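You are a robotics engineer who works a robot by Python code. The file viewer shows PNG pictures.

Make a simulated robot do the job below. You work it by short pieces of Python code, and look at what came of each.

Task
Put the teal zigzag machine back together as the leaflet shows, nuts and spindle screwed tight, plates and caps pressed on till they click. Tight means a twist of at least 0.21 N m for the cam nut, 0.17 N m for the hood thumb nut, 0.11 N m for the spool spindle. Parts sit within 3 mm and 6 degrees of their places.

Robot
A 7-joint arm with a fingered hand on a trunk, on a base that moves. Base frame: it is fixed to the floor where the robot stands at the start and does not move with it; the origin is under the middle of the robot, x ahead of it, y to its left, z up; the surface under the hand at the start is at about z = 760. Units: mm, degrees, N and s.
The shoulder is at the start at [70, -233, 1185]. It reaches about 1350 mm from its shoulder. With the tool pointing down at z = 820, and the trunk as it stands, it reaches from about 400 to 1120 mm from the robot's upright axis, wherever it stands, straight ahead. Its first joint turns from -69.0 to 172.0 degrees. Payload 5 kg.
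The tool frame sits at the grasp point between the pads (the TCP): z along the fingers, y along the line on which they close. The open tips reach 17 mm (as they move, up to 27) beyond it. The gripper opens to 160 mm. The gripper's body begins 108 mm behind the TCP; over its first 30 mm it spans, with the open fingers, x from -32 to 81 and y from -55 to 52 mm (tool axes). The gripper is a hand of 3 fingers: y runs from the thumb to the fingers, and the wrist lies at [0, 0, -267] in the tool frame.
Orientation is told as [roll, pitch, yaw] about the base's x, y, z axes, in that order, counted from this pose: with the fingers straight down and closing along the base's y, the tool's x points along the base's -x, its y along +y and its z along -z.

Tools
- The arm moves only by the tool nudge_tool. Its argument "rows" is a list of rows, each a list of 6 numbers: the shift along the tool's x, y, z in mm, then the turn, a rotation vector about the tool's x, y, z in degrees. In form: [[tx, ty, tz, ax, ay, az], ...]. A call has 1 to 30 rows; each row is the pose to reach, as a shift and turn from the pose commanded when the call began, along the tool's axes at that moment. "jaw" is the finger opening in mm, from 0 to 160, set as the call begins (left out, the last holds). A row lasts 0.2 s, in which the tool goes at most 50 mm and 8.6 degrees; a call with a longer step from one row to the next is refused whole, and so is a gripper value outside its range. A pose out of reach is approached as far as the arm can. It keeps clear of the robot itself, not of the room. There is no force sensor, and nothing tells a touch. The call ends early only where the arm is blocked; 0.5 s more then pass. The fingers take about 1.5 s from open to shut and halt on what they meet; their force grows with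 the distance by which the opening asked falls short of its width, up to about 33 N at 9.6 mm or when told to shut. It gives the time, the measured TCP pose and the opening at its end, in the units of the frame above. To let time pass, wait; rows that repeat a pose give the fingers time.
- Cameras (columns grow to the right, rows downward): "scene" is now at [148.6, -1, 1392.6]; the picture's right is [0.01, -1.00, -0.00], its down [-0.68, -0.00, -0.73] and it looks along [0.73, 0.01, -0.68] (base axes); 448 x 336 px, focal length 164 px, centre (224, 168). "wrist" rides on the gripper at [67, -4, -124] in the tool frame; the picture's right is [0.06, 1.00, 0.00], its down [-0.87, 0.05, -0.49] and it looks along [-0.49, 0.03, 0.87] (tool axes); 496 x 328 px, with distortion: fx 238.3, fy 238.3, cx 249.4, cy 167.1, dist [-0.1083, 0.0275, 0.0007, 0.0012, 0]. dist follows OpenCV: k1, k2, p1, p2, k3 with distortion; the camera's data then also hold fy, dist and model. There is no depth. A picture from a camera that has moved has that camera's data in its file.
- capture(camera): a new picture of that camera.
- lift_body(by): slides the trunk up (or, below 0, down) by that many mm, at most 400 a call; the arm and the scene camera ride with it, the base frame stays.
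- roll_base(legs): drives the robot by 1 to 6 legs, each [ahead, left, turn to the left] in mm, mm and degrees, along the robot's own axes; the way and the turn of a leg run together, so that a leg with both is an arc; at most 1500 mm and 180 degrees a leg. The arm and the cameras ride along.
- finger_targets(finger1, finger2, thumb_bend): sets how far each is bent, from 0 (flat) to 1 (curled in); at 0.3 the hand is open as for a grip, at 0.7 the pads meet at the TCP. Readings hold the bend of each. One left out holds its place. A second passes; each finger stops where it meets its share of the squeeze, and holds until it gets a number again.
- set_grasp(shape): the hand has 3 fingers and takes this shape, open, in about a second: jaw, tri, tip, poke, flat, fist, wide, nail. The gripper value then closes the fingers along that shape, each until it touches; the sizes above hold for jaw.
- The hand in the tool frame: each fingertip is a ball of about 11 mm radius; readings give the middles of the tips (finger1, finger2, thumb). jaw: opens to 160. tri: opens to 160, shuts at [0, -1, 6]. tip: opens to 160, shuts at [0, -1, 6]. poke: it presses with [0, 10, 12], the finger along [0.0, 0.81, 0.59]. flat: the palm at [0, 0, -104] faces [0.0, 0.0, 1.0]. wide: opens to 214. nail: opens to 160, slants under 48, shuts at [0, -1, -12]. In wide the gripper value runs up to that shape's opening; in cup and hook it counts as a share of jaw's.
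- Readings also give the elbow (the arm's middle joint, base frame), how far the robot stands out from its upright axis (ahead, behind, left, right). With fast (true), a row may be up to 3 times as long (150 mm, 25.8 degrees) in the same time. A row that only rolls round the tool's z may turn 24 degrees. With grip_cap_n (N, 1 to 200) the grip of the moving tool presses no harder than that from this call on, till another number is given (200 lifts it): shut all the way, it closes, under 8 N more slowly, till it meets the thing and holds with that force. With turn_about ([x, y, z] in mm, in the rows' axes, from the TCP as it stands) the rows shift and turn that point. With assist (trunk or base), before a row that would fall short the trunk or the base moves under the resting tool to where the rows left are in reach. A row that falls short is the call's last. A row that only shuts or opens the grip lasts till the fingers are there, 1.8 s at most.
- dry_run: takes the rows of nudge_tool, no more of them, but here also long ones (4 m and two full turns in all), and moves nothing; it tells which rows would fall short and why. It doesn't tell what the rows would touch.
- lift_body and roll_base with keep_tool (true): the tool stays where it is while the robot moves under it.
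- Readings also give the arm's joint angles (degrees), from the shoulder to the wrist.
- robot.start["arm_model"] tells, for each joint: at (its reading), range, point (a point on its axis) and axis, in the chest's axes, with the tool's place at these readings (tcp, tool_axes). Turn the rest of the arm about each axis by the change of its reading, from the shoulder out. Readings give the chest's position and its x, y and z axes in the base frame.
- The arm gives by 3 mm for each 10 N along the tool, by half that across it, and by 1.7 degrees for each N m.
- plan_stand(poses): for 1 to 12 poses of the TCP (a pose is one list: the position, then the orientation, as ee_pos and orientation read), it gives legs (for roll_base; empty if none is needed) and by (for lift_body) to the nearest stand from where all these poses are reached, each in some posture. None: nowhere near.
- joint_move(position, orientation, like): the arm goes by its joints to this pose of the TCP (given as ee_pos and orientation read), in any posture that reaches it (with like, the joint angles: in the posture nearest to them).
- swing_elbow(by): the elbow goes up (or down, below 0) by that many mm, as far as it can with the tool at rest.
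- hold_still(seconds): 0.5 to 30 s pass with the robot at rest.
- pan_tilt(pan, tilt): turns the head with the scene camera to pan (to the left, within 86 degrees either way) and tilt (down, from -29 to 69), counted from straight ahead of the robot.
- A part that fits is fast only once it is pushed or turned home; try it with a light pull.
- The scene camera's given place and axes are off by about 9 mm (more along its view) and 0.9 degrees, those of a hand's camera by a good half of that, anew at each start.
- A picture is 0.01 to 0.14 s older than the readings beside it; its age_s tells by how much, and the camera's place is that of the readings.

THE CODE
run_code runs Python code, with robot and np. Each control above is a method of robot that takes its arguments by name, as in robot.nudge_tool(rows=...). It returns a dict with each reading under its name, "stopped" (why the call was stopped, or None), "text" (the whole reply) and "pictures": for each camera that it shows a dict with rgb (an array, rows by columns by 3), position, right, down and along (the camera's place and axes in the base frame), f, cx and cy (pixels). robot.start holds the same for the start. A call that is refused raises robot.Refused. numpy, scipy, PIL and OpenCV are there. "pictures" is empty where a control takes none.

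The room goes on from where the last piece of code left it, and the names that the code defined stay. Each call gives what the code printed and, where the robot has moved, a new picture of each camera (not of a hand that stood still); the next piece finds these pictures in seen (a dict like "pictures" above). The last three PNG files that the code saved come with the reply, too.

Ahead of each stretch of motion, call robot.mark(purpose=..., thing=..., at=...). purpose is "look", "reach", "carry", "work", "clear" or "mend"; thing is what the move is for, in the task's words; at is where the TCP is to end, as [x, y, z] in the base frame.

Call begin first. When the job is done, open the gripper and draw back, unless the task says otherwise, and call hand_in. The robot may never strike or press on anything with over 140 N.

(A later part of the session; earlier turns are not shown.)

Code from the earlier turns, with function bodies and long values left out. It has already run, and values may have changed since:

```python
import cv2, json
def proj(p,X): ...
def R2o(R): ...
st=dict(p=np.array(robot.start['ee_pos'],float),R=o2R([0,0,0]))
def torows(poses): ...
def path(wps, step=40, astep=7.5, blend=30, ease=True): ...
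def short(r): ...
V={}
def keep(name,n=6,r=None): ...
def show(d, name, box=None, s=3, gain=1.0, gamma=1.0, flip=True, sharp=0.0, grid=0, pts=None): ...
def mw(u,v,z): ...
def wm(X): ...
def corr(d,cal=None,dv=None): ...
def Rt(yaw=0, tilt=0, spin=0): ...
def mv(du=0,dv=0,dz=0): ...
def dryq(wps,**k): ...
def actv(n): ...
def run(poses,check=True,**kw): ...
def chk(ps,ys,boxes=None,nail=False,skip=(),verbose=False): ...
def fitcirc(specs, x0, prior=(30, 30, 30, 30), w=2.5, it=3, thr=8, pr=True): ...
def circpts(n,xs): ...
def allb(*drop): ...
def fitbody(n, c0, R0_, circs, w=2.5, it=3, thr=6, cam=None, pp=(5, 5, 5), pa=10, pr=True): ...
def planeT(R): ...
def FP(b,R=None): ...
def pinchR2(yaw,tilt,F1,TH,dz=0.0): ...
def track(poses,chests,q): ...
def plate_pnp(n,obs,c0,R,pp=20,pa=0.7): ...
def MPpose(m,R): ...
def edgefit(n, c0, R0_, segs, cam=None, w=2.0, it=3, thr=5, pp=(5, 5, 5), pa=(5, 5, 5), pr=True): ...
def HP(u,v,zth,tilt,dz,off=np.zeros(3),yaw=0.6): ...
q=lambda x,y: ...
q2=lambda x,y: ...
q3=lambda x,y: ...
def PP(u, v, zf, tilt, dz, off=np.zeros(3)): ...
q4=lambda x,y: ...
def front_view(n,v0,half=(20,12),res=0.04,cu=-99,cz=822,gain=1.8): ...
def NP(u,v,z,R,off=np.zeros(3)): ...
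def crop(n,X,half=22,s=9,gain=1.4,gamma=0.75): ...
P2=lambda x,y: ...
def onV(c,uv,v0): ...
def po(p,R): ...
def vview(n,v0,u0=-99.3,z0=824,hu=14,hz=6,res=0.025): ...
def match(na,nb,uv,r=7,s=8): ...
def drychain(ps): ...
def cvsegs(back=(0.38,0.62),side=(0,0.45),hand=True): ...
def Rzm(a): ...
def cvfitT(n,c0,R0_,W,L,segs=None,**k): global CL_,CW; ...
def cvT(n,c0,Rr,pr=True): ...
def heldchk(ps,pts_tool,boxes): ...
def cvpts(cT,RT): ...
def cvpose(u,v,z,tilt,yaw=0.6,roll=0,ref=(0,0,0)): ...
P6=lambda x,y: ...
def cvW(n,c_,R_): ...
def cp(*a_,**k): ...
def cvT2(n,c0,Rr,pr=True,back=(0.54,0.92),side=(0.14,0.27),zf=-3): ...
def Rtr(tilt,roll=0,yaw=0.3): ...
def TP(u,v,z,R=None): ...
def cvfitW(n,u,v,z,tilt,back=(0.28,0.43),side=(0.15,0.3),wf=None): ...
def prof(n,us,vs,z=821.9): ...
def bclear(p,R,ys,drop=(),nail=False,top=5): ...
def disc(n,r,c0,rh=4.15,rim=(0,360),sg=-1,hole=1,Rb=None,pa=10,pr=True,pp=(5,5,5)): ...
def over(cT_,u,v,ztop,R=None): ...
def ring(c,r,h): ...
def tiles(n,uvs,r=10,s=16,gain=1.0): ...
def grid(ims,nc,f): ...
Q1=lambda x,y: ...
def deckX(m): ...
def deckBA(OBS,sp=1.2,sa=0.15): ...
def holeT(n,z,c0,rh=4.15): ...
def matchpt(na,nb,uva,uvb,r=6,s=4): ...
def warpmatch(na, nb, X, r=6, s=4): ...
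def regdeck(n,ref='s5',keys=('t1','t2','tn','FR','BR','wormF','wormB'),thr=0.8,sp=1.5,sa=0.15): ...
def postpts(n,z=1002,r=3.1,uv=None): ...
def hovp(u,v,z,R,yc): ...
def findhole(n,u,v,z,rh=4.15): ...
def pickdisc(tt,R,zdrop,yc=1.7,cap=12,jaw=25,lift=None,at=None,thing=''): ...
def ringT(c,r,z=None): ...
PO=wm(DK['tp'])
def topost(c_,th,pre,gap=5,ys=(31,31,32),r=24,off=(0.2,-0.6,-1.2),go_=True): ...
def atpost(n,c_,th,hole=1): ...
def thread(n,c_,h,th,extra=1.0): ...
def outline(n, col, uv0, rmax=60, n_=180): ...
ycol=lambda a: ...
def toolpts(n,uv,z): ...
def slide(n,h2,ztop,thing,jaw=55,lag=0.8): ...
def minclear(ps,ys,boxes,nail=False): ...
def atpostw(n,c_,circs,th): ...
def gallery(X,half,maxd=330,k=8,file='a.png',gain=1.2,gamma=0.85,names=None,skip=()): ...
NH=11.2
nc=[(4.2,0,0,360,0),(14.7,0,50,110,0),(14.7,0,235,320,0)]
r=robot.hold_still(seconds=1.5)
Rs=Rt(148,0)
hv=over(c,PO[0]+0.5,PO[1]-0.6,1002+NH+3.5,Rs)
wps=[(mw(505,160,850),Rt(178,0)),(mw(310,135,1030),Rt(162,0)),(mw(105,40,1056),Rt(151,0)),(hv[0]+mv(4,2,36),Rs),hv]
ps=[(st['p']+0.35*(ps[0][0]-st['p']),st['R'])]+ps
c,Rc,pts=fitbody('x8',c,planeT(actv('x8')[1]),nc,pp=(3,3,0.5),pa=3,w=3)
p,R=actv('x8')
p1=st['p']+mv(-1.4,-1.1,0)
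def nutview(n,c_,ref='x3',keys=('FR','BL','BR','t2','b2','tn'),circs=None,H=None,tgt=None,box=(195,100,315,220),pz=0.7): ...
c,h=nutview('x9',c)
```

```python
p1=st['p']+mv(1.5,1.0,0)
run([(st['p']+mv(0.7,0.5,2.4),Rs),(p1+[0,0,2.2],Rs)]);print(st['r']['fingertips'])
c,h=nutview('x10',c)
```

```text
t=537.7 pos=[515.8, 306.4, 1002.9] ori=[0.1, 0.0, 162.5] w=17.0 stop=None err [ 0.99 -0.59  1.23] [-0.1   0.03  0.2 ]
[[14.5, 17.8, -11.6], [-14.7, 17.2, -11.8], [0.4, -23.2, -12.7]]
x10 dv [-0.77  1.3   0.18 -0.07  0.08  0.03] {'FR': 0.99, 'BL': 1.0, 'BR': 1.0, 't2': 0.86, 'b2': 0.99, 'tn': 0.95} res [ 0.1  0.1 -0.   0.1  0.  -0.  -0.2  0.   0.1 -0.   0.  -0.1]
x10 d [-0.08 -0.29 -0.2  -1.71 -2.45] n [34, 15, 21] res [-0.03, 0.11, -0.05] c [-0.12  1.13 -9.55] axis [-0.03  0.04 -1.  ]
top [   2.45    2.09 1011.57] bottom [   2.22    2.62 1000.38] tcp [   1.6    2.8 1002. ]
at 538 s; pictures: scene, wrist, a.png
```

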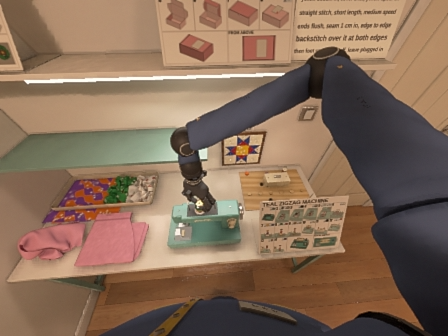

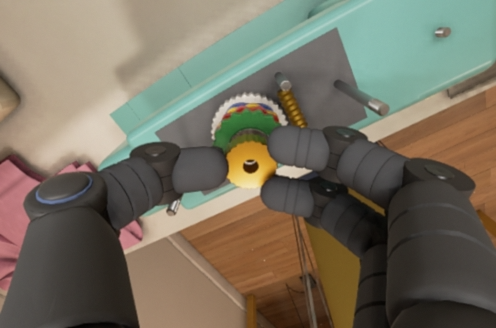

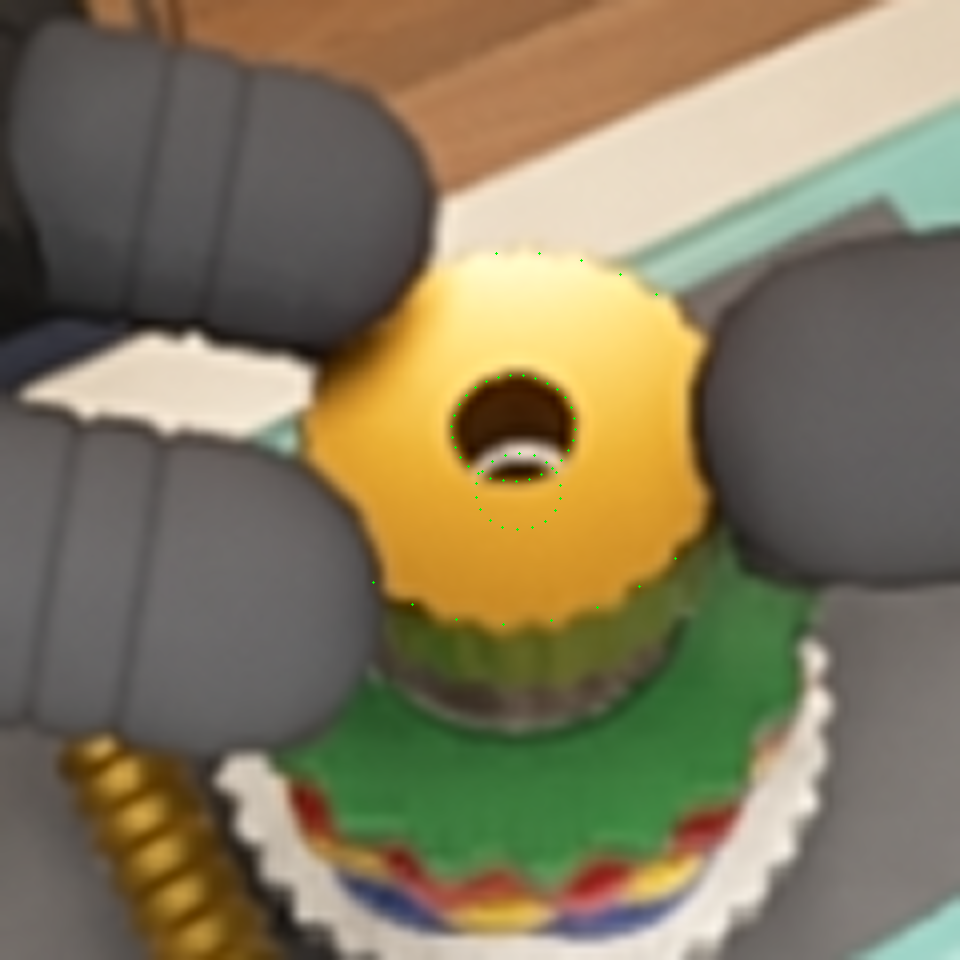

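```python
p1=st['p']+mv(-0.1,-0.3,0)
run([(p1+[0,0,-z],Rs) for z in (2.5,5.0)]);print(st['r']['fingertips'])
c,h=nutview('x11',c)
```

```text
t=538.6 pos=[516.2, 305.7, 997.8] ori=[0.2, 0.0, 162.5] w=17.3 stop=None err [ 1.7  -1.32  1.13] [-0.19  0.06  0.2 ]
[[15.2, 17.4, -12.8], [-14.7, 17.2, -11.8], [0.4, -23.2, -12.7]]
x11 dv [-0.64  0.06  0.86  0.01  0.05 -0.01] {'FR': 0.99, 'BL': 1.0, 'BR': 1.0, 't2': 0.83, 'b2': 0.99, 'tn': 0.95} res [-0.1  0.2  0.   0.1  0.  -0.  -0.1  0.   0.  -0.1  0.  -0.1]
x11 d [ 0.63 -0.11 -0.21 -2.1  -0.21] n [36, 15, 22] res [-0.08, 0.12, -0.02] c [-0.    0.49 -9.34] axis [-0.04  0.01 -1.  ]
top [   2.12    2.11 1007.11] bottom [  2.3    2.48 995.92] tcp [  1.7   2.4 997.8]
at 539 s; pictures: scene, wrist, a.png
```

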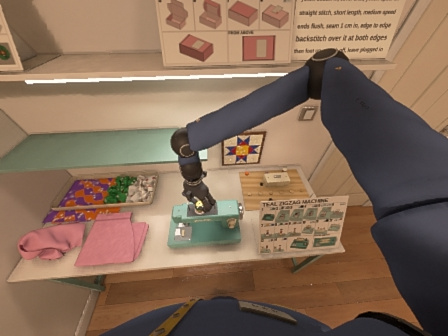

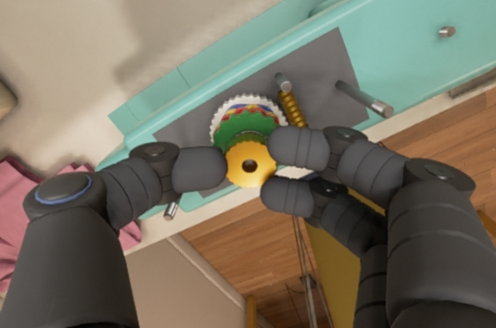

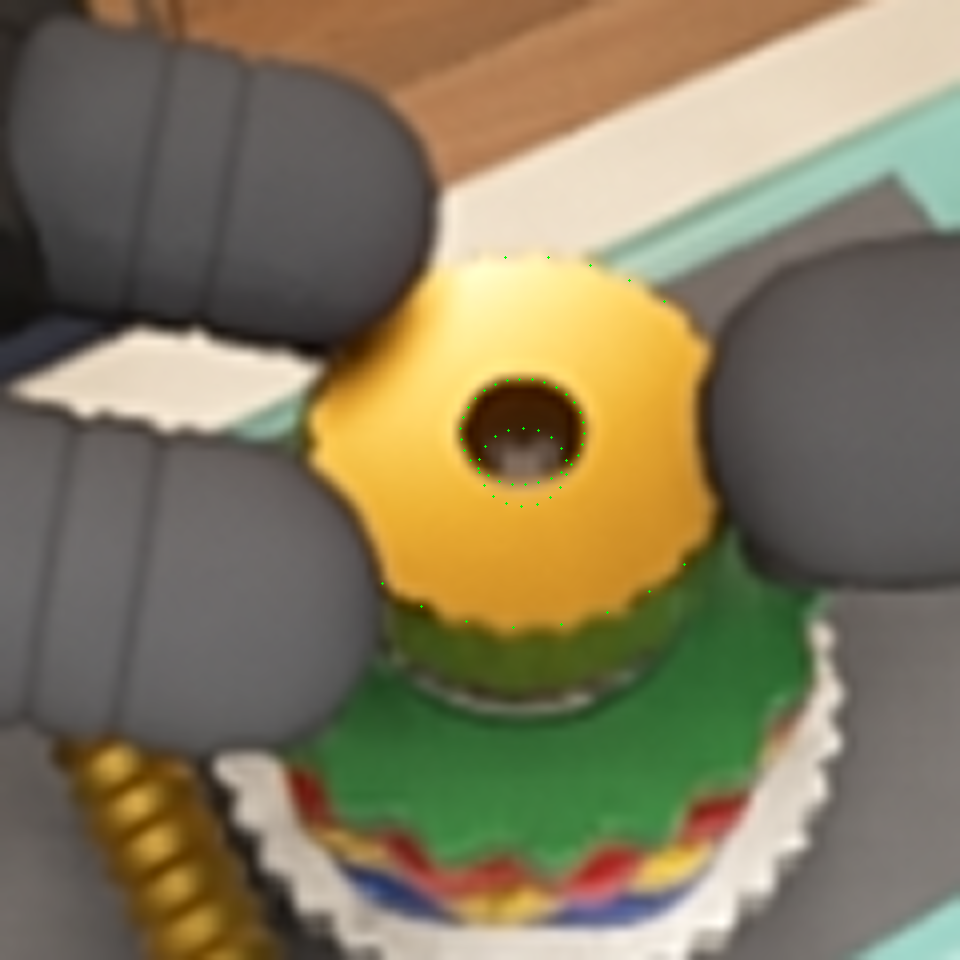

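```python
p1=st['p'].copy()
run([(p1+[0,0,-z],Rs) for z in (1.6,3.2)]);print(st['r']['fingertips'])
c,h=nutview('x12',c)
```

```text
t=539.4 pos=[515.1, 306.8, 995.4] ori=[0.3, 0.0, 162.4] w=18.0 stop=None err [ 0.6  -0.22  1.93] [-0.29  0.09  0.1 ]
[[15.5, 17.2, -12.3], [-14.9, 16.9, -12.9], [0.4, -23.2, -12.7]]
x12 dv [-1.1   0.16  1.5   0.03  0.04 -0.03] {'FR': 1.0, 'BL': 1.0, 'BR': 1.0, 't2': 0.83, 'b2': 0.99, 'tn': 0.94} res [-0.   0.1  0.   0.1 -0.  -0.1 -0.   0.1 -0.   0.   0.1 -0.3]
x12 d [-0.34  0.43  0.43 -1.84 -0.27] n [36, 15, 22] res [-0.11, 0.16, -0.05] c [-0.43  0.84 -9.77] axis [-0.03  0.01 -1.  ]
top [   1.99    1.67 1006.4 ] bottom [  2.14   2.   995.21] tcp [  1.5   2.5 996.6]
at 539 s; pictures: scene, wrist, a.png
```

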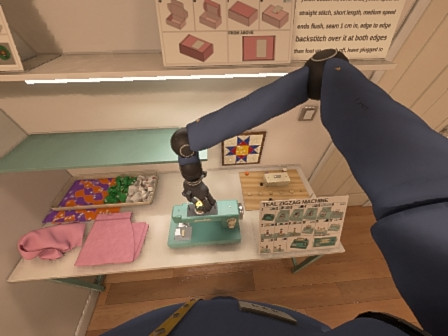

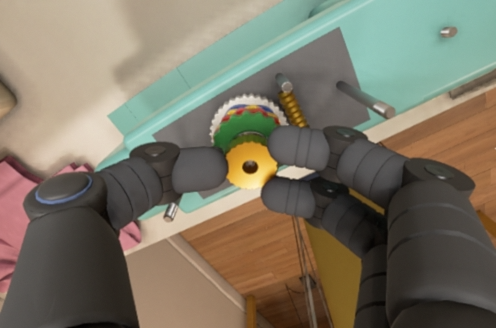

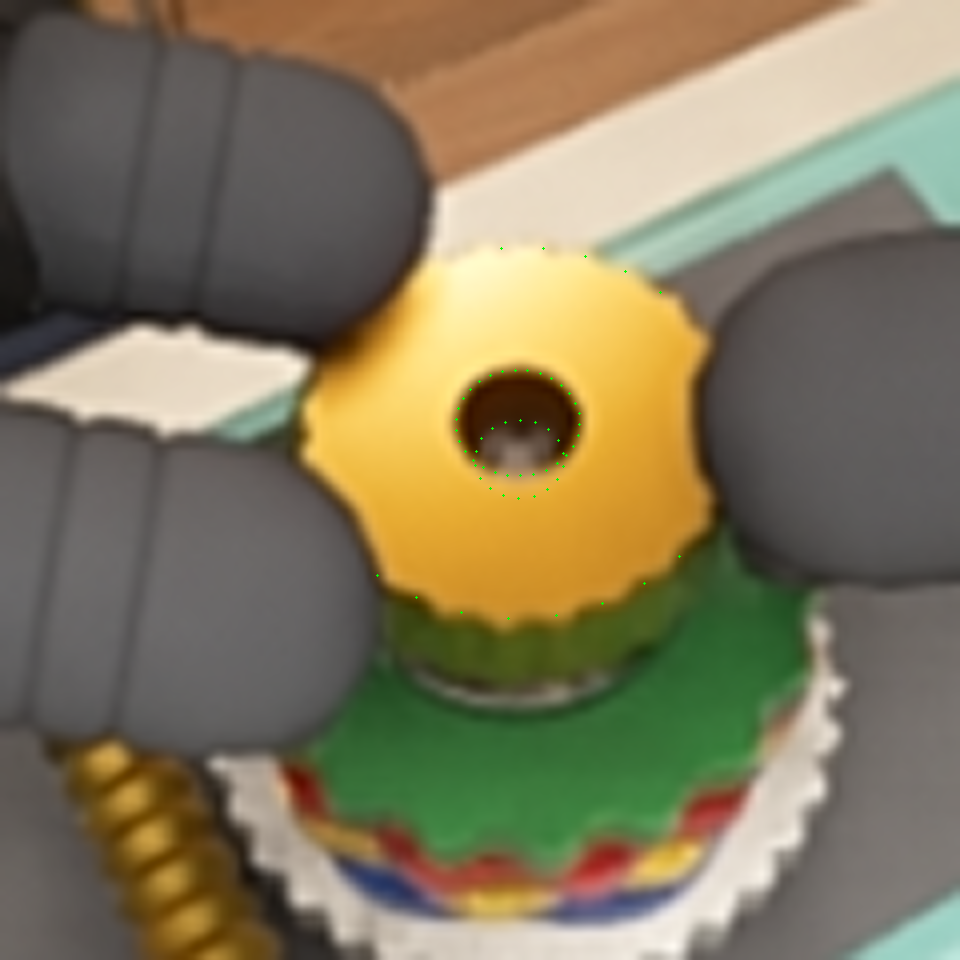

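```python
def rollposes(y0,y1,p0,p1=None,mx=20):
    n=int(np.ceil(abs(y1-y0)/mx));w=np.r_[0.6,np.ones(n-1),0.6];f=np.cumsum(w)/w.sum();p1=p0 if p1 is None else p1
    return [(p0+(p1-p0)*t,Rt(y0+(y1-y0)*t,0)) for t in f]
ps=rollposes(148,50,st['p'].copy(),mx=18)
chk(ps,(18,18,23),allb('post','stack'),nail=True)
print(np.round(torows(ps),2))
robot.mark(purpose='work',thing='cam nut',at=list(st['p']))
run(ps);print(st['r']['fingertips'],st['r']['joint angles'])
keep('x13');regdeck('x13',keys=('FL','FR','BL','BR','t1','t2','tn','wormF','wormB'),thr=0.75)
show(V['x13'],'b.png',None,2.5)
c,Rc,pts=fitbody('x13',c,planeT(actv('x13')[1]),nc,pp=(3,3,0.7),pa=3,w=3);p,R=actv('x13');print(wm(p+R@c),wm(p))
show(V['x13'],'a.png',(195,100,315,220),8,gain=1.1,sharp=0.4,pts=np.r_[pts[::2],postpts('x13')[::2]])
```

```text
7 rows [(7.1, 'pin', 'th0', 6), (9.1, 'stud1', 'f20', 6), (16.2, 'stud2', 'f11', 0), (28.0, 'worm', 'f10', 0), (37.8, 'arm', 'th0', 6), (52.5, 'head', 'th1', 0), (74.3, 'col', 'f11', 0)]
[[ 0.    0.    0.    0.    0.    9.48]
 [ 0.    0.    0.    0.    0.   25.29]
 [ 0.    0.    0.    0.    0.   41.1 ]
 [ 0.    0.    0.    0.    0.   56.9 ]
 [ 0.    0.    0.    0.    0.   72.71]
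 [ 0.    0.    0.    0.    0.   88.52]
 [ 0.    0.    0.    0.    0.   98.  ]]
t=541.2 pos=[515.9, 307.1, 995.8] ori=[0.3, 0.0, 64.1] w=17.8 stop=None err [1.4  0.08 2.33] [ 0.13  0.27 -0.2 ]
[[15.5, 17.2, -12.3], [-14.9, 16.9, -12.9], [0.4, -23.2, -12.7]] [93.5, 7.1, -111.2, 115.0, -69.6, -5.4, 51.9]
x13 dv [-0.66  0.11 -0.12  0.04 -0.01  0.02] {'FL': 0.22, 'BL': 0.75, 'BR': 0.93, 't1': 0.31, 't2': 0.9, 'tn': 0.44, 'wormF': 0.73, 'wormB': 0.55} res [-0.   0.1  0.  -0. ]
x13 d [0.41 0.41 0.22 0.13 0.57] n [36, 15, 22] res [-0.21, 0.03, 0.08] c [ -0.84   0.42 -10.  ] axis [ 0.   -0.01 -1.  ]
[   1.38    3.17 1004.93] [  2.29   2.92 994.93]
at 541 s; pictures: scene, wrist, b.png, a.png
```

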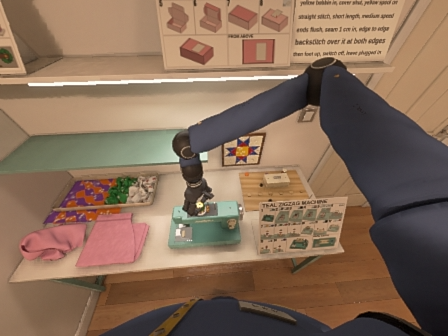

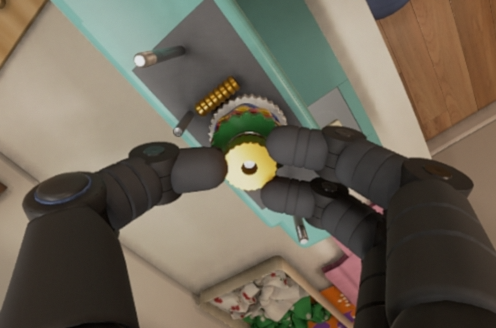

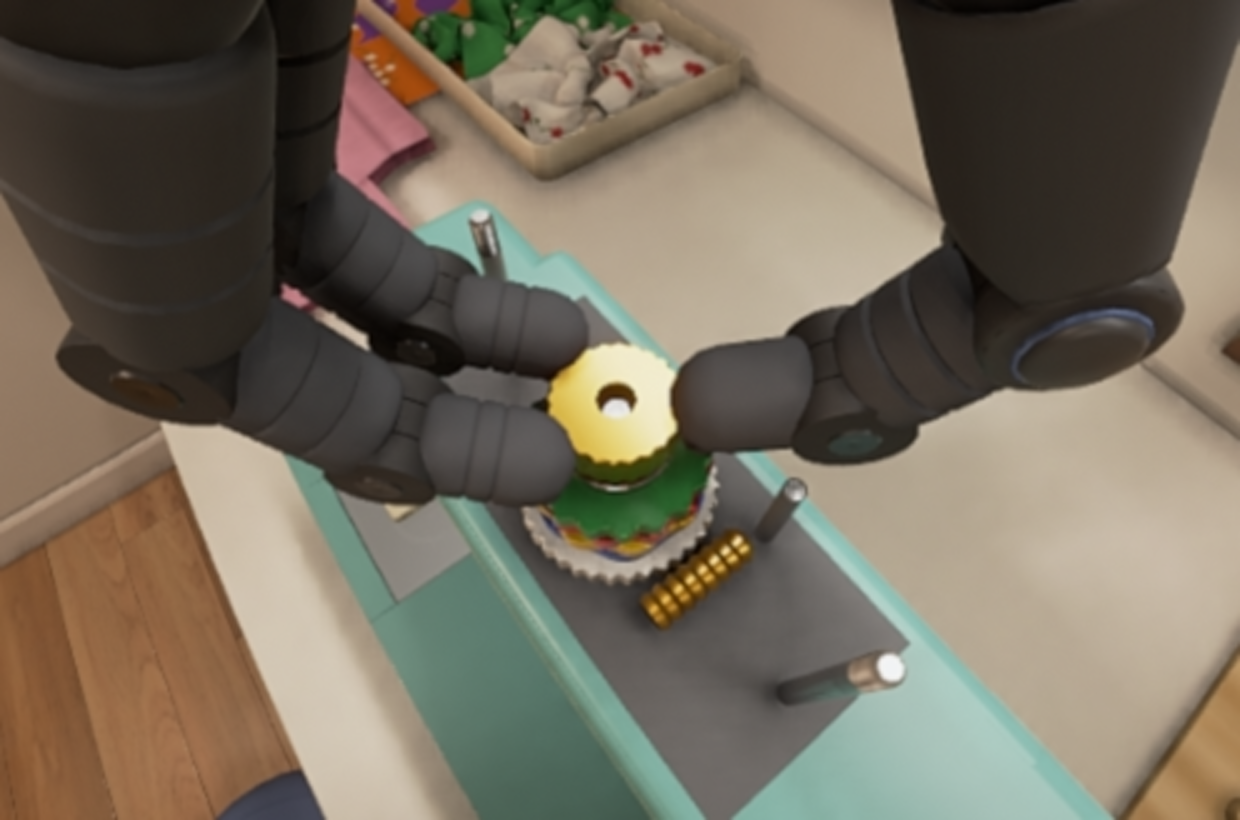

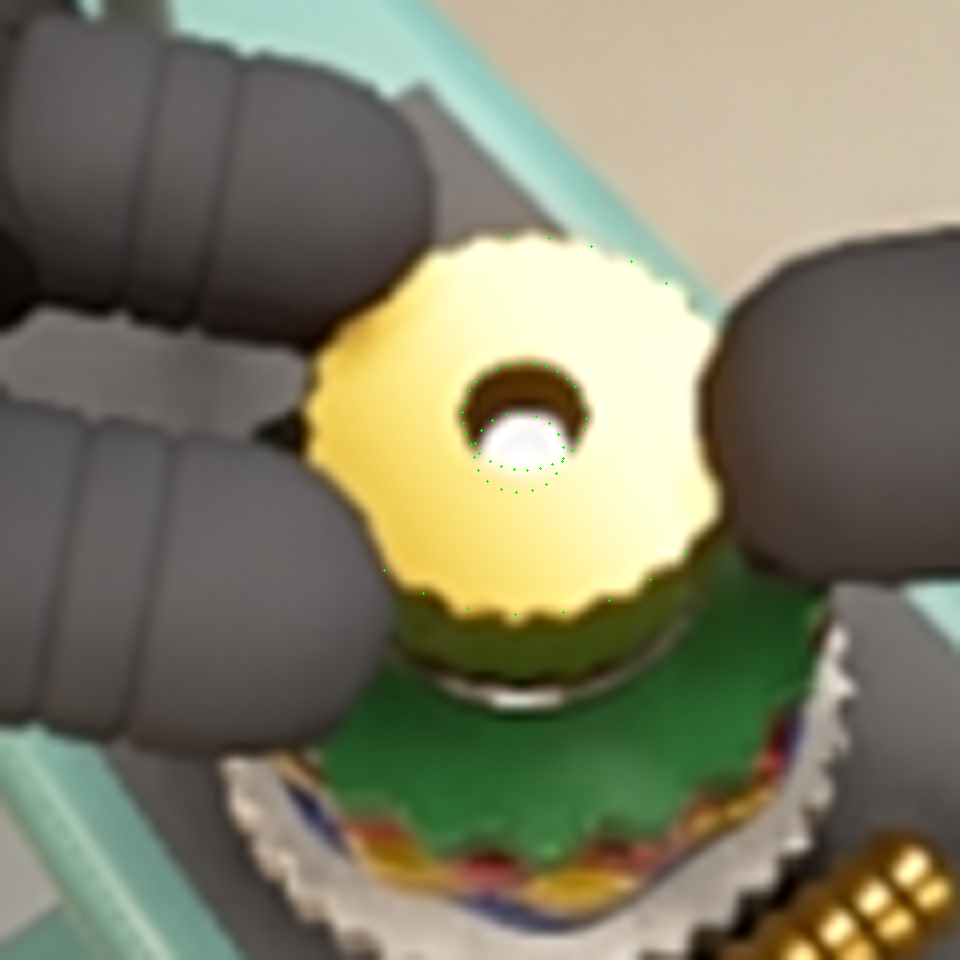

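```python
p0=st['p'].copy();pb=p0+[0,0,0.8]
ps=[(p0,st['R'])]+rollposes(50,148,p0,p0,mx=23)
chk(ps,(25,25,28),allb('post','stack'),nail=True)
run(ps,jaw=29);print(st['r']['fingertips'])
keep('x14');regdeck('x14',ref='x3',keys=('FR','BL','BR','t2','b2','tn'))
def nuth(n,z0=1006,ax=None,rr=4.2):
    ax=PO if ax is None else ax
    x=fitcirc({n:(0,360,0)},[ax[0],ax[1],z0,rr],prior=(0.05,0.05,5,0.2),pr=False);return x
for n in ('x11','x12','x14'): print(n,nuth(n).round(2),wm(actv(n)[0]).round(2))
show(V['x14'],'a.png',(195,100,315,220),8,gain=1.1,sharp=0.4,pts=postpts('x14')[::2])
```

```text
7 rows [(5.8, 'pin', 'th0', 0), (7.3, 'stud2', 'f11', 6), (9.0, 'stud1', 'f20', 0), (27.6, 'worm', 'f10', 6), (37.8, 'arm', 'th0', 6), (48.7, 'head', 'th1', 6), (68.4, 'col', 'f11', 6)]
t=543.8 pos=[516.7, 308.2, 994.1] ori=[0.0, 0.2, 162.3] w=29.2 stop=None err [2.2  1.18 0.63] [-0.06 -0.19  0.  ]
[[14.4, 24.4, -12.0], [-15.0, 25.2, -11.1], [0.3, -25.9, -12.7]]
x14 dv [-1.4   1.16  0.34 -0.01  0.05  0.1 ] {'FR': 1.0, 'BL': 0.89, 'BR': 1.0, 't2': 0.81, 'b2': 0.99, 'tn': 0.94} res [-0.   0.1  0.   0.9  0.  -0.  -0.2  0.1  0.1 -0.1  0.1 -0.4]
x11 [   2.13    2.12 1007.21    4.2 ] [  1.73   2.36 997.77]
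x12 [   2.19    2.1  1007.34    4.19] [  1.54   2.47 996.63]
x14 [   2.15    2.11 1007.27    4.19] [  1.02   2.86 994.43]
at 544 s; pictures: scene, wrist, a.png
```

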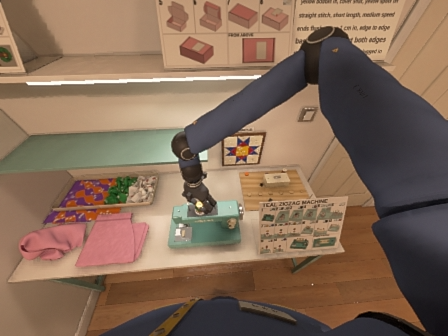

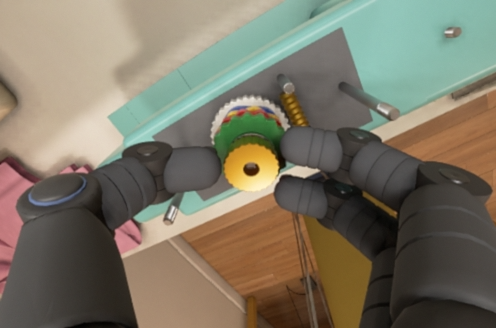

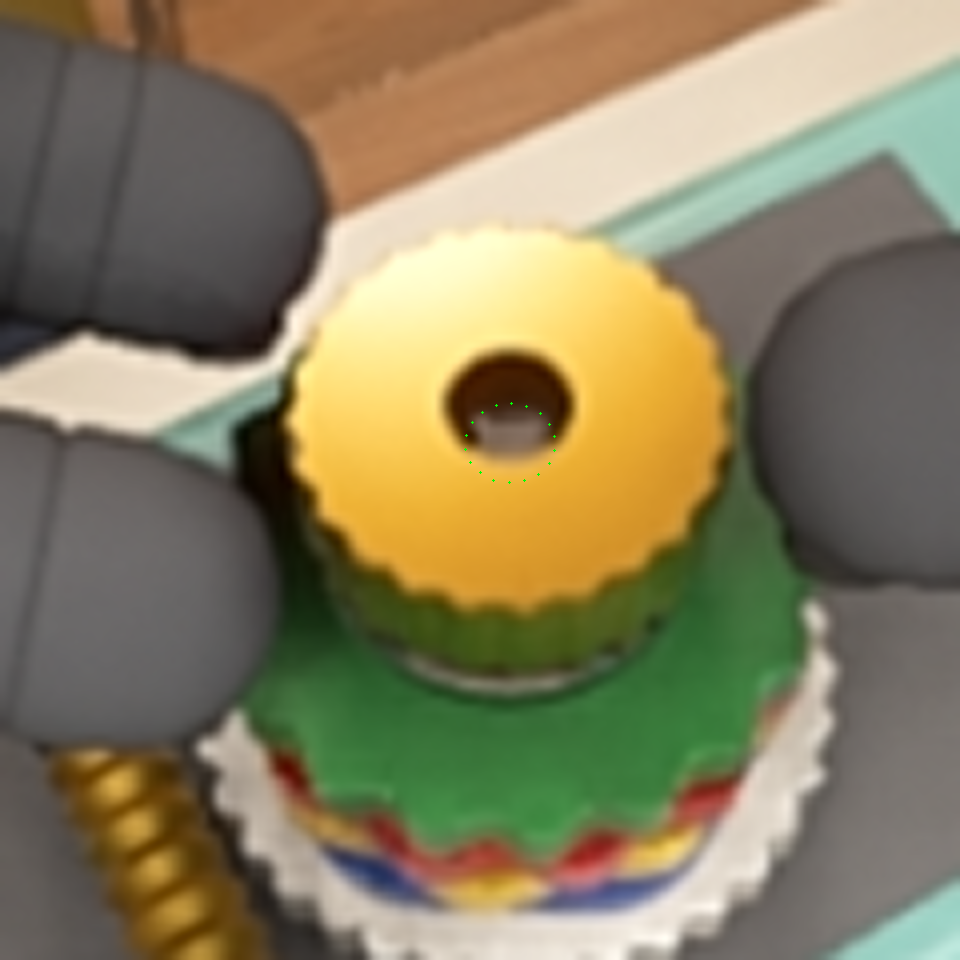

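```python
pg=st['p']+mv(0.6,-0.3,-1.0)
run([(pg,st['R'])],jaw=0,grip_cap_n=12);print(st['r']['fingertips'])
pe=pg+[0,0,-2.5]
ps=[(pe,st['R'])]+rollposes(148,52,pe,mx=18)
chk(ps,(18,18,23),allb('post'),nail=True)
run(ps);print(st['r']['fingertips'])
keep('x15');regdeck('x15',ref='x13',keys=('BL','BR','t1','t2','b2','tn','wormF','wormB'),thr=0.75)
for n in ('x13','x15'): print(n,nuth(n).round(2),wm(actv(n)[0]).round(2))
show(V['x15'],'a.png',(195,100,315,220),8,gain=1.1,sharp=0.4,pts=postpts('x15')[::2])
```

```text
t=544.6 pos=[514.0, 306.7, 992.9] ori=[0.0, 0.0, 162.2] w=18.6 stop=None err [-0.36  0.34  0.43] [ 0.   0.  -0.1]
[[15.3, 18.0, -11.2], [-15.2, 17.2, -11.5], [0.1, -25.7, -13.0]]
8 rows [(0.3, 'stack', 'th0', 7), (4.1, 'pin', 'th0', 7), (7.7, 'stud2', 'f11', 0), (9.3, 'stud1', 'th1', 0), (24.5, 'worm', 'f10', 1), (34.3, 'arm', 'th0', 7), (47.5, 'head', 'th1', 0)]
t=546.7 pos=[515.8, 308.7, 990.5] ori=[-0.1, 0.0, 65.9] w=15.8 stop=None err [1.44 2.34 0.53] [-0.04 -0.09 -0.4 ]
[[15.2, 15.3, -11.2], [-14.8, 14.6, -11.9], [0.1, -24.3, -13.3]]
x15 dv [ 0.51 -0.99  1.21  0.03 -0.01 -0.04] {'BL': 0.92, 'BR': 0.99, 't1': 0.93, 't2': 0.99, 'b2': 0.98, 'tn': 0.89, 'wormF': 0.99, 'wormB': 0.99} res [ 0.3  0.6  0.1 -0.2 -0.1 -0.1  0.1  0.  -0.2 -0.  -0.1  0.  -0.   0.  -0.  -0. ]
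x13 [   2.19    2.51 1006.63    4.26] [  2.29   2.92 994.93]
x15 [   2.19    2.49 1006.2     4.28] [  2.13   3.05 990.3 ]
at 547 s; pictures: scene, wrist, a.png
```

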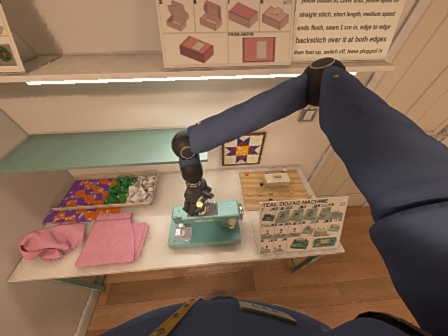

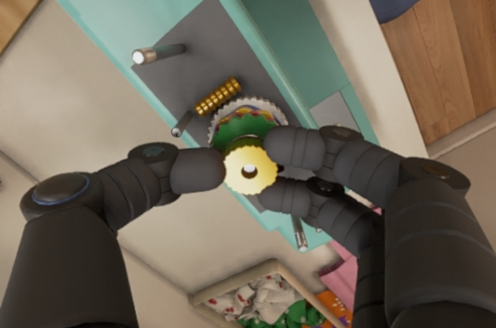

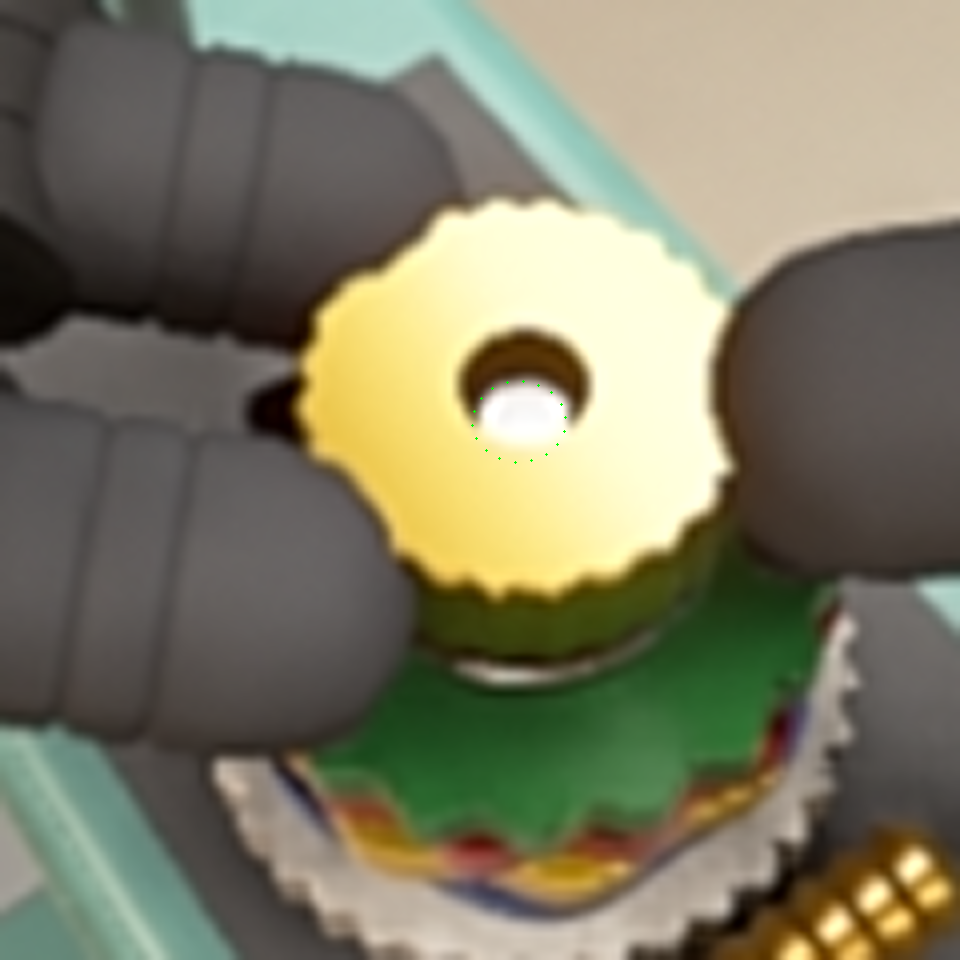

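```python
def knurl(n,cx,cy,z,r0=14.6,arcs=((-50,50),(150,215)),Ns=range(16,45),dr=1.6,pr=True,N=None):
    d=V[n];cam=corr(d);cp=wm(cam['position']);az=np.degrees(np.arctan2(cp[1]-cy,cp[0]-cx))
    g=d['f32'].mean(2).astype(np.float32);S=[];A=[]
    for a0,a1 in arcs:
        ang=az+np.arange(a0,a1,0.5);prof=0
        for r in np.linspace(r0-0.6,r0+0.6,5):
            uv=proj(cam,np.array([mw(cx+r*np.cos(t),cy+r*np.sin(t),z) for t in np.radians(ang)]))
            prof=prof+cv2.remap(g,uv[:,0][None].astype(np.float32),uv[:,1][None].astype(np.float32),cv2.INTER_CUBIC)[0]
        prof=prof-cv2.GaussianBlur(prof[None],(0,0),14,borderType=cv2.BORDER_REFLECT)[0]
        S.append(prof*np.hanning(len(prof)));A.append(ang)
    S=np.concatenate(S);A=np.concatenate(A)
    F={k:np.sum(S*np.exp(1j*k*np.radians(A))) for k in Ns}
    if N is None: N=max(F,key=lambda k:abs(F[k]))
    ph=np.degrees(np.angle(F[N]))/N
    if pr: print(n,'N',N,'phase %.2f (mod %.2f) amp %.0f'%(ph%(360/N),360/N,abs(F[N])),'top',[(k,int(abs(F[k]))) for k in sorted(F,key=lambda k:-abs(F[k]))[:4]],'hand yaw %.1f'%((az+90+3.8)%360))
    return ph
for n in ('x11','x12','x13','x14','x15'):
    x=fitcirc({n:(0,360,0)},[PO[0],PO[1],1007,4.2],prior=(1,1,0.001,0.3),pr=False)
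    knurl(n,x[0],x[1],1007,arcs=((-42,42),))
x=fitcirc({'x14':(0,360,0)},[PO[0],PO[1],1007,4.2],prior=(1,1,0.001,0.3),pr=False);knurl('x14',x[0],x[1],1007,arcs=((-180,180),))
knurl('u1',576.73,144.47,777,r0=14.4,arcs=((-180,180),))
```

```text
x11 N 25 phase 14.13 (mod 14.40) amp 2024 top [(25, 2024), (24, 2008), (26, 1882), (23, 1839)] hand yaw 155.6
x12 N 24 phase 12.44 (mod 15.00) amp 2272 top [(24, 2272), (25, 2263), (23, 2124), (26, 2103)] hand yaw 155.9
x13 N 25 phase 4.11 (mod 14.40) amp 4550 top [(25, 4550), (26, 4472), (24, 4319), (27, 4130)] hand yaw 57.3
x14 N 24 phase 5.88 (mod 15.00) amp 2239 top [(24, 2239), (25, 2219), (23, 2095), (26, 2039)] hand yaw 156.1
x15 N 25 phase 1.13 (mod 14.40) amp 4110 top [(25, 4109), (26, 4036), (24, 3917), (27, 3727)] hand yaw 58.5
x14 N 24 phase 5.93 (mod 15.00) amp 10970 top [(24, 10970), (23, 6363), (25, 6004), (21, 2428)] hand yaw 156.1
u1 N 23 phase 4.67 (mod 15.65) amp 5231 top [(23, 5230), (24, 4298), (22, 3995), (25, 3780)] hand yaw 74.3
at 547 s; pictures: none, as the robot has not moved
```

```python
for n in ('x11','x12','x13','x14','x15'):
    x=fitcirc({n:(0,360,0)},[PO[0],PO[1],1007,4.2],prior=(1,1,0.001,0.3),pr=False)
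    knurl(n,x[0],x[1],1007,arcs=((-42,42),),N=24);print(R2o(V[n]['meas'][1])[2]-14.3)
```

```text
x11 N 24 phase 12.25 (mod 15.00) amp 2008 top [(25, 2024), (24, 2008), (26, 1882), (23, 1839)] hand yaw 155.6
148.2
x12 N 24 phase 12.44 (mod 15.00) amp 2272 top [(24, 2272), (25, 2263), (23, 2124), (26, 2103)] hand yaw 155.9
148.1
x13 N 24 phase 5.79 (mod 15.00) amp 4320 top [(25, 4550), (26, 4472), (24, 4319), (27, 4130)] hand yaw 57.3
49.8
x14 N 24 phase 5.88 (mod 15.00) amp 2239 top [(24, 2239), (25, 2219), (23, 2095), (26, 2039)] hand yaw 156.1
148.0
x15 N 24 phase 2.64 (mod 15.00) amp 3917 top [(25, 4109), (26, 4036), (24, 3917), (27, 3727)] hand yaw 58.5
51.60000000000002
at 547 s; pictures: none, as the robot has not moved
```

```python
p0=st['p'].copy();pb=p0+mv(0,-0.4,2.2)
ps=[(p0,st['R'])]+rollposes(52,148,p0+[0,0,1.5],pb,mx=23)
chk(ps,(25,25,28),allb('post','stack'),nail=True)
run(ps,jaw=29);print(st['r']['fingertips'])
def nutstate(n,ref='x3',keys=('FR','BL','BR','t2','b2','tn'),z0=1006,arcs=((-42,42),)):
    keep(n);regdeck(n,ref=ref,keys=keys,thr=0.75);x=nuth(n,z0);print('nut top',x.round(2),'tcp',wm(actv(n)[0]).round(2),'ori',st['r']['orientation'],st['r']['fingertips'])
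    y=fitcirc({n:(0,360,0)},[x[0],x[1],x[2],4.2],prior=(1,1,0.001,0.3),pr=False);knurl(n,y[0],y[1],x[2],arcs=arcs,N=24)
    show(V[n],'a.png',(195,100,315,220),8,gain=1.1,sharp=0.4,pts=postpts(n)[::2]);return x
x=nutstate('x16')
```

```text
7 rows [(2.8, 'pin', 'th0', 0), (7.5, 'stud2', 'f11', 6), (9.4, 'stud1', 'th0', 6), (24.5, 'worm', 'th0', 0), (34.3, 'arm', 'th0', 0), (47.7, 'head', 'th1', 6), (67.0, 'col', 'f11', 6)]
t=549.4 pos=[514.2, 305.5, 991.7] ori=[0.1, 0.0, 162.3] w=29.9 stop=None err [ 0.23 -0.76 -0.47] [-0.1   0.03  0.  ]
[[14.5, 25.8, -11.8], [-15.3, 25.1, -11.9], [0.0, -26.9, -12.7]]
x16 dv [-0.24  0.39  0.11 -0.    0.04  0.11] {'FR': 0.99, 'BL': 0.84, 'BR': 0.99, 't2': 0.82, 'b2': 0.99, 'tn': 0.94} res [-0.   0.1 -0.   1.1  0.1  0.  -0.2  0.1  0.1 -0.2  0.1 -0.4]
nut top [   2.14    2.12 1006.69    4.22] tcp [  2.84   1.33 992.15] ori [0.1, 0.0, 162.3] [[14.5, 25.8, -11.8], [-15.3, 25.1, -11.9], [0.0, -26.9, -12.7]]
x16 N 24 phase 2.64 (mod 15.00) amp 2141 top [(25, 2147), (24, 2141), (26, 1997), (23, 1984)] hand yaw 154.2
at 549 s; pictures: scene, wrist, a.png
```

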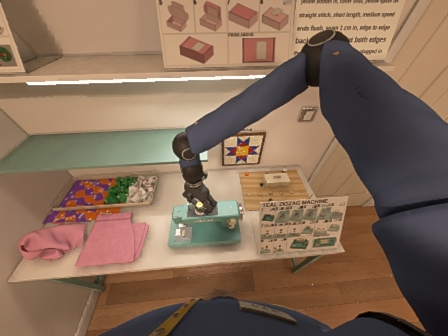

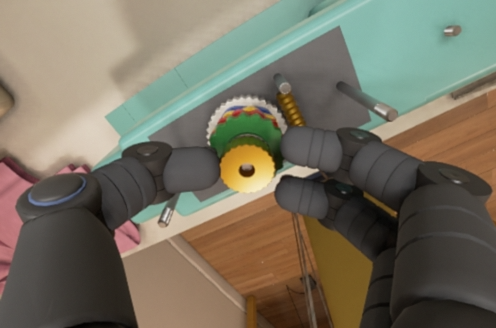

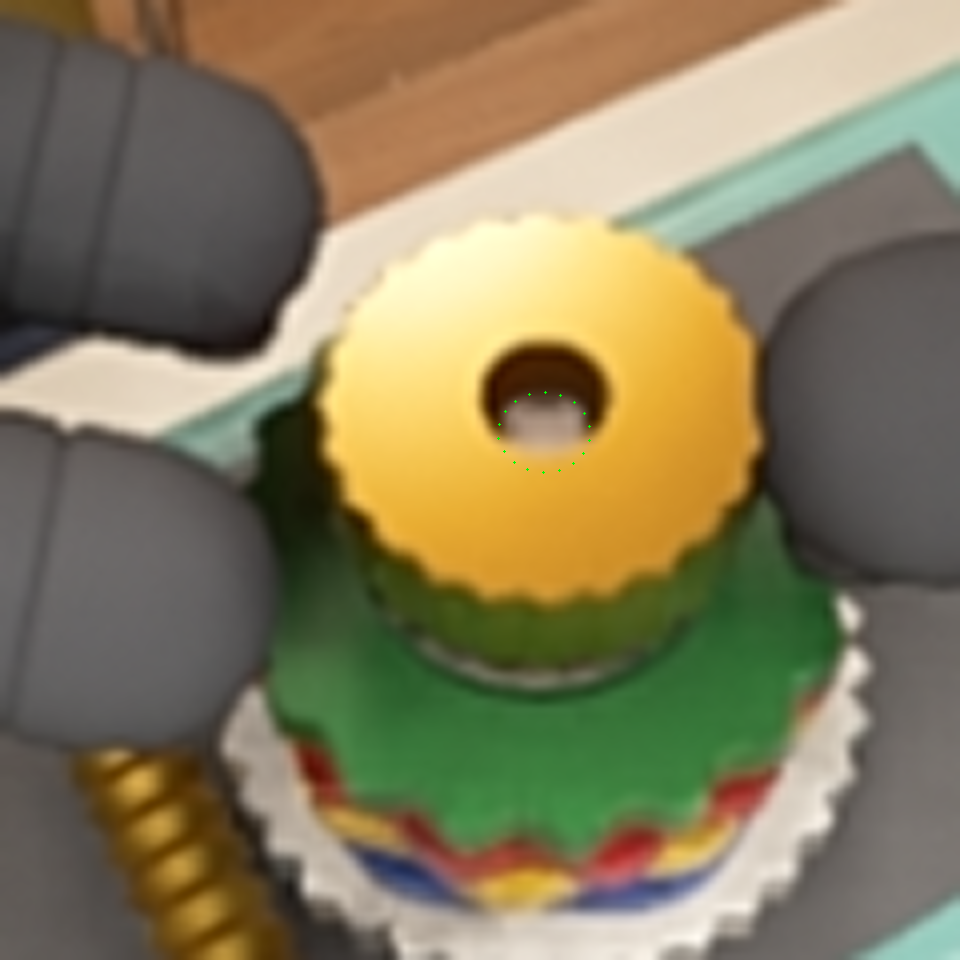

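```python
pg=st['p']+mv(-0.3,0.3,0.8)
run([(pg,st['R'])],jaw=0,grip_cap_n=12);print(st['r']['fingertips'])
pe=pg+[0,0,-1.2]
ps=rollposes(148,48,pg,pe,mx=20)
chk(ps,(18,18,23),allb('post'),nail=True)
run(ps)
K2=('BL','BR','t1','t2','b2','tn','wormF','wormB')
x=nutstate('x17',ref='x13',keys=K2)
```

```text
t=550.9 pos=[515.3, 305.8, 992.2] ori=[0.2, 0.0, 162.0] w=17.3 stop=None err [ 1.11 -0.83 -0.77] [-0.19  0.06 -0.3 ]
[[15.3, 16.9, -13.6], [-15.1, 15.9, -12.1], [-0.9, -23.9, -13.0]]
6 rows [(2.1, 'stack', 'th0', 5), (5.0, 'pin', 'th0', 5), (8.3, 'stud1', 'f20', 5), (18.0, 'stud2', 'f11', 0), (26.5, 'worm', 'th0', 5), (36.1, 'arm', 'th0', 5), (50.8, 'head', 'f21', 5)]
t=552.6 pos=[515.6, 306.4, 991.1] ori=[0.2, -0.1, 61.9] w=15.2 stop=None err [ 1.41 -0.23 -0.67] [ 0.18  0.13 -0.4 ]
x17 dv [-0.65 -0.49  0.3  -0.01  0.01 -0.29] {'BL': 0.96, 'BR': 0.94, 't1': 0.95, 't2': 0.98, 'b2': 0.99, 'tn': 0.9, 'wormF': 0.99, 'wormB': 0.99} res [ 0.  -0.2 -0.1 -0.4 -0.   0.   0.  -0.1  0.1  0.1 -0.1  0.1  0.   0.1  0.1  0.1]
nut top [   2.21    2.53 1005.97    4.23] tcp [  2.19   2.77 992.  ] ori [0.2, -0.1, 61.9] [[15.0, 15.9, -12.0], [-14.8, 15.0, -12.3], [-0.9, -23.9, -13.0]]
x17 N 24 phase 13.17 (mod 15.00) amp 4643 top [(25, 4831), (26, 4747), (24, 4643), (27, 4414)] hand yaw 54.6
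at 553 s; pictures: scene, wrist, a.png
```

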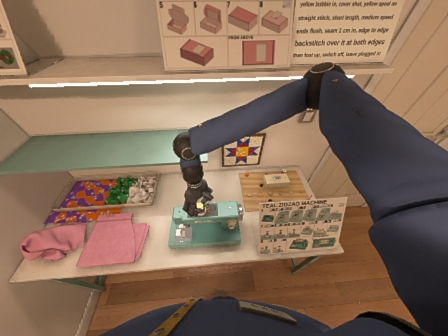

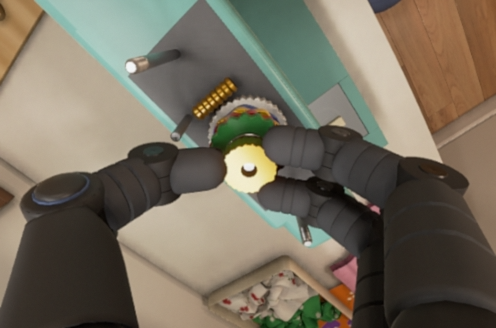

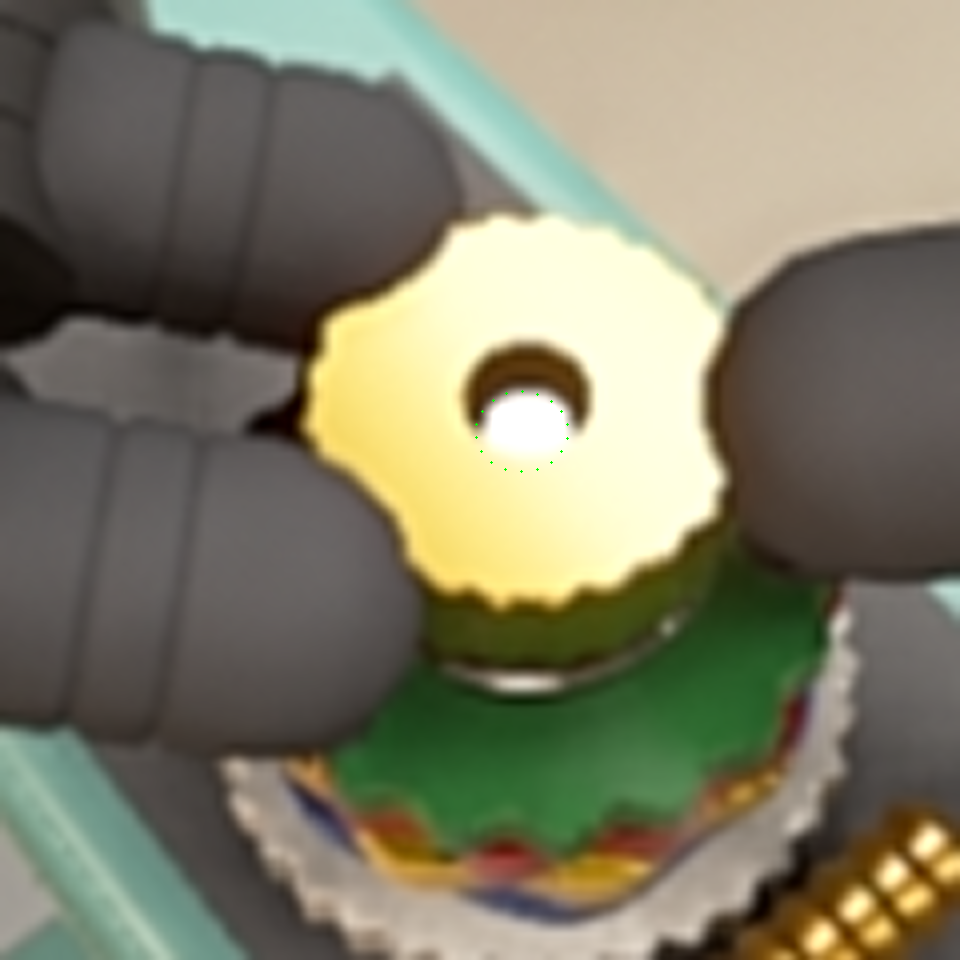

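```python
ps=[(st['p'].copy(),Rt(44,0))];chk(ps,(16,16,24),allb('post'),nail=True)
run(ps)
x=nutstate('x18',ref='x13',keys=K2)
```

```text
1 rows [(2.1, 'stack', 'th0', 0), (4.0, 'pin', 'th0', 0), (5.2, 'stud1', 'f21', 0), (25.9, 'worm', 'th0', 0), (28.0, 'stud2', 'th1', 0), (36.1, 'arm', 'th0', 0), (50.8, 'head', 'f21', 0)]
t=553.3 pos=[515.4, 306.4, 991.0] ori=[0.2, 0.1, 58.1] w=15.5 stop=None err [ 1.21 -0.23 -0.77] [ 0.02  0.22 -0.2 ]
x18 dv [ 1.45  0.49 -0.38  0.06  0.09 -0.08] {'BL': 0.9, 'BR': 0.85, 't1': 0.94, 't2': 0.97, 'b2': 0.99, 'tn': 0.59, 'wormF': 0.99, 'wormB': 0.99} res [-1.4 -2.   0.3  1.   0.   0.3 -0.1 -0.1 -0.  -0.1  0.  -0.   0.1 -0. ]
nut top [   2.25    2.55 1005.81    4.2 ] tcp [  2.12   2.66 991.47] ori [0.2, 0.1, 58.1] [[15.0, 15.9, -12.0], [-14.8, 15.0, -12.3], [-0.9, -23.9, -13.0]]
x18 N 24 phase 9.97 (mod 15.00) amp 4556 top [(25, 4772), (26, 4726), (24, 4555), (27, 4441)] hand yaw 51.0
at 553 s; pictures: scene, wrist, a.png
```

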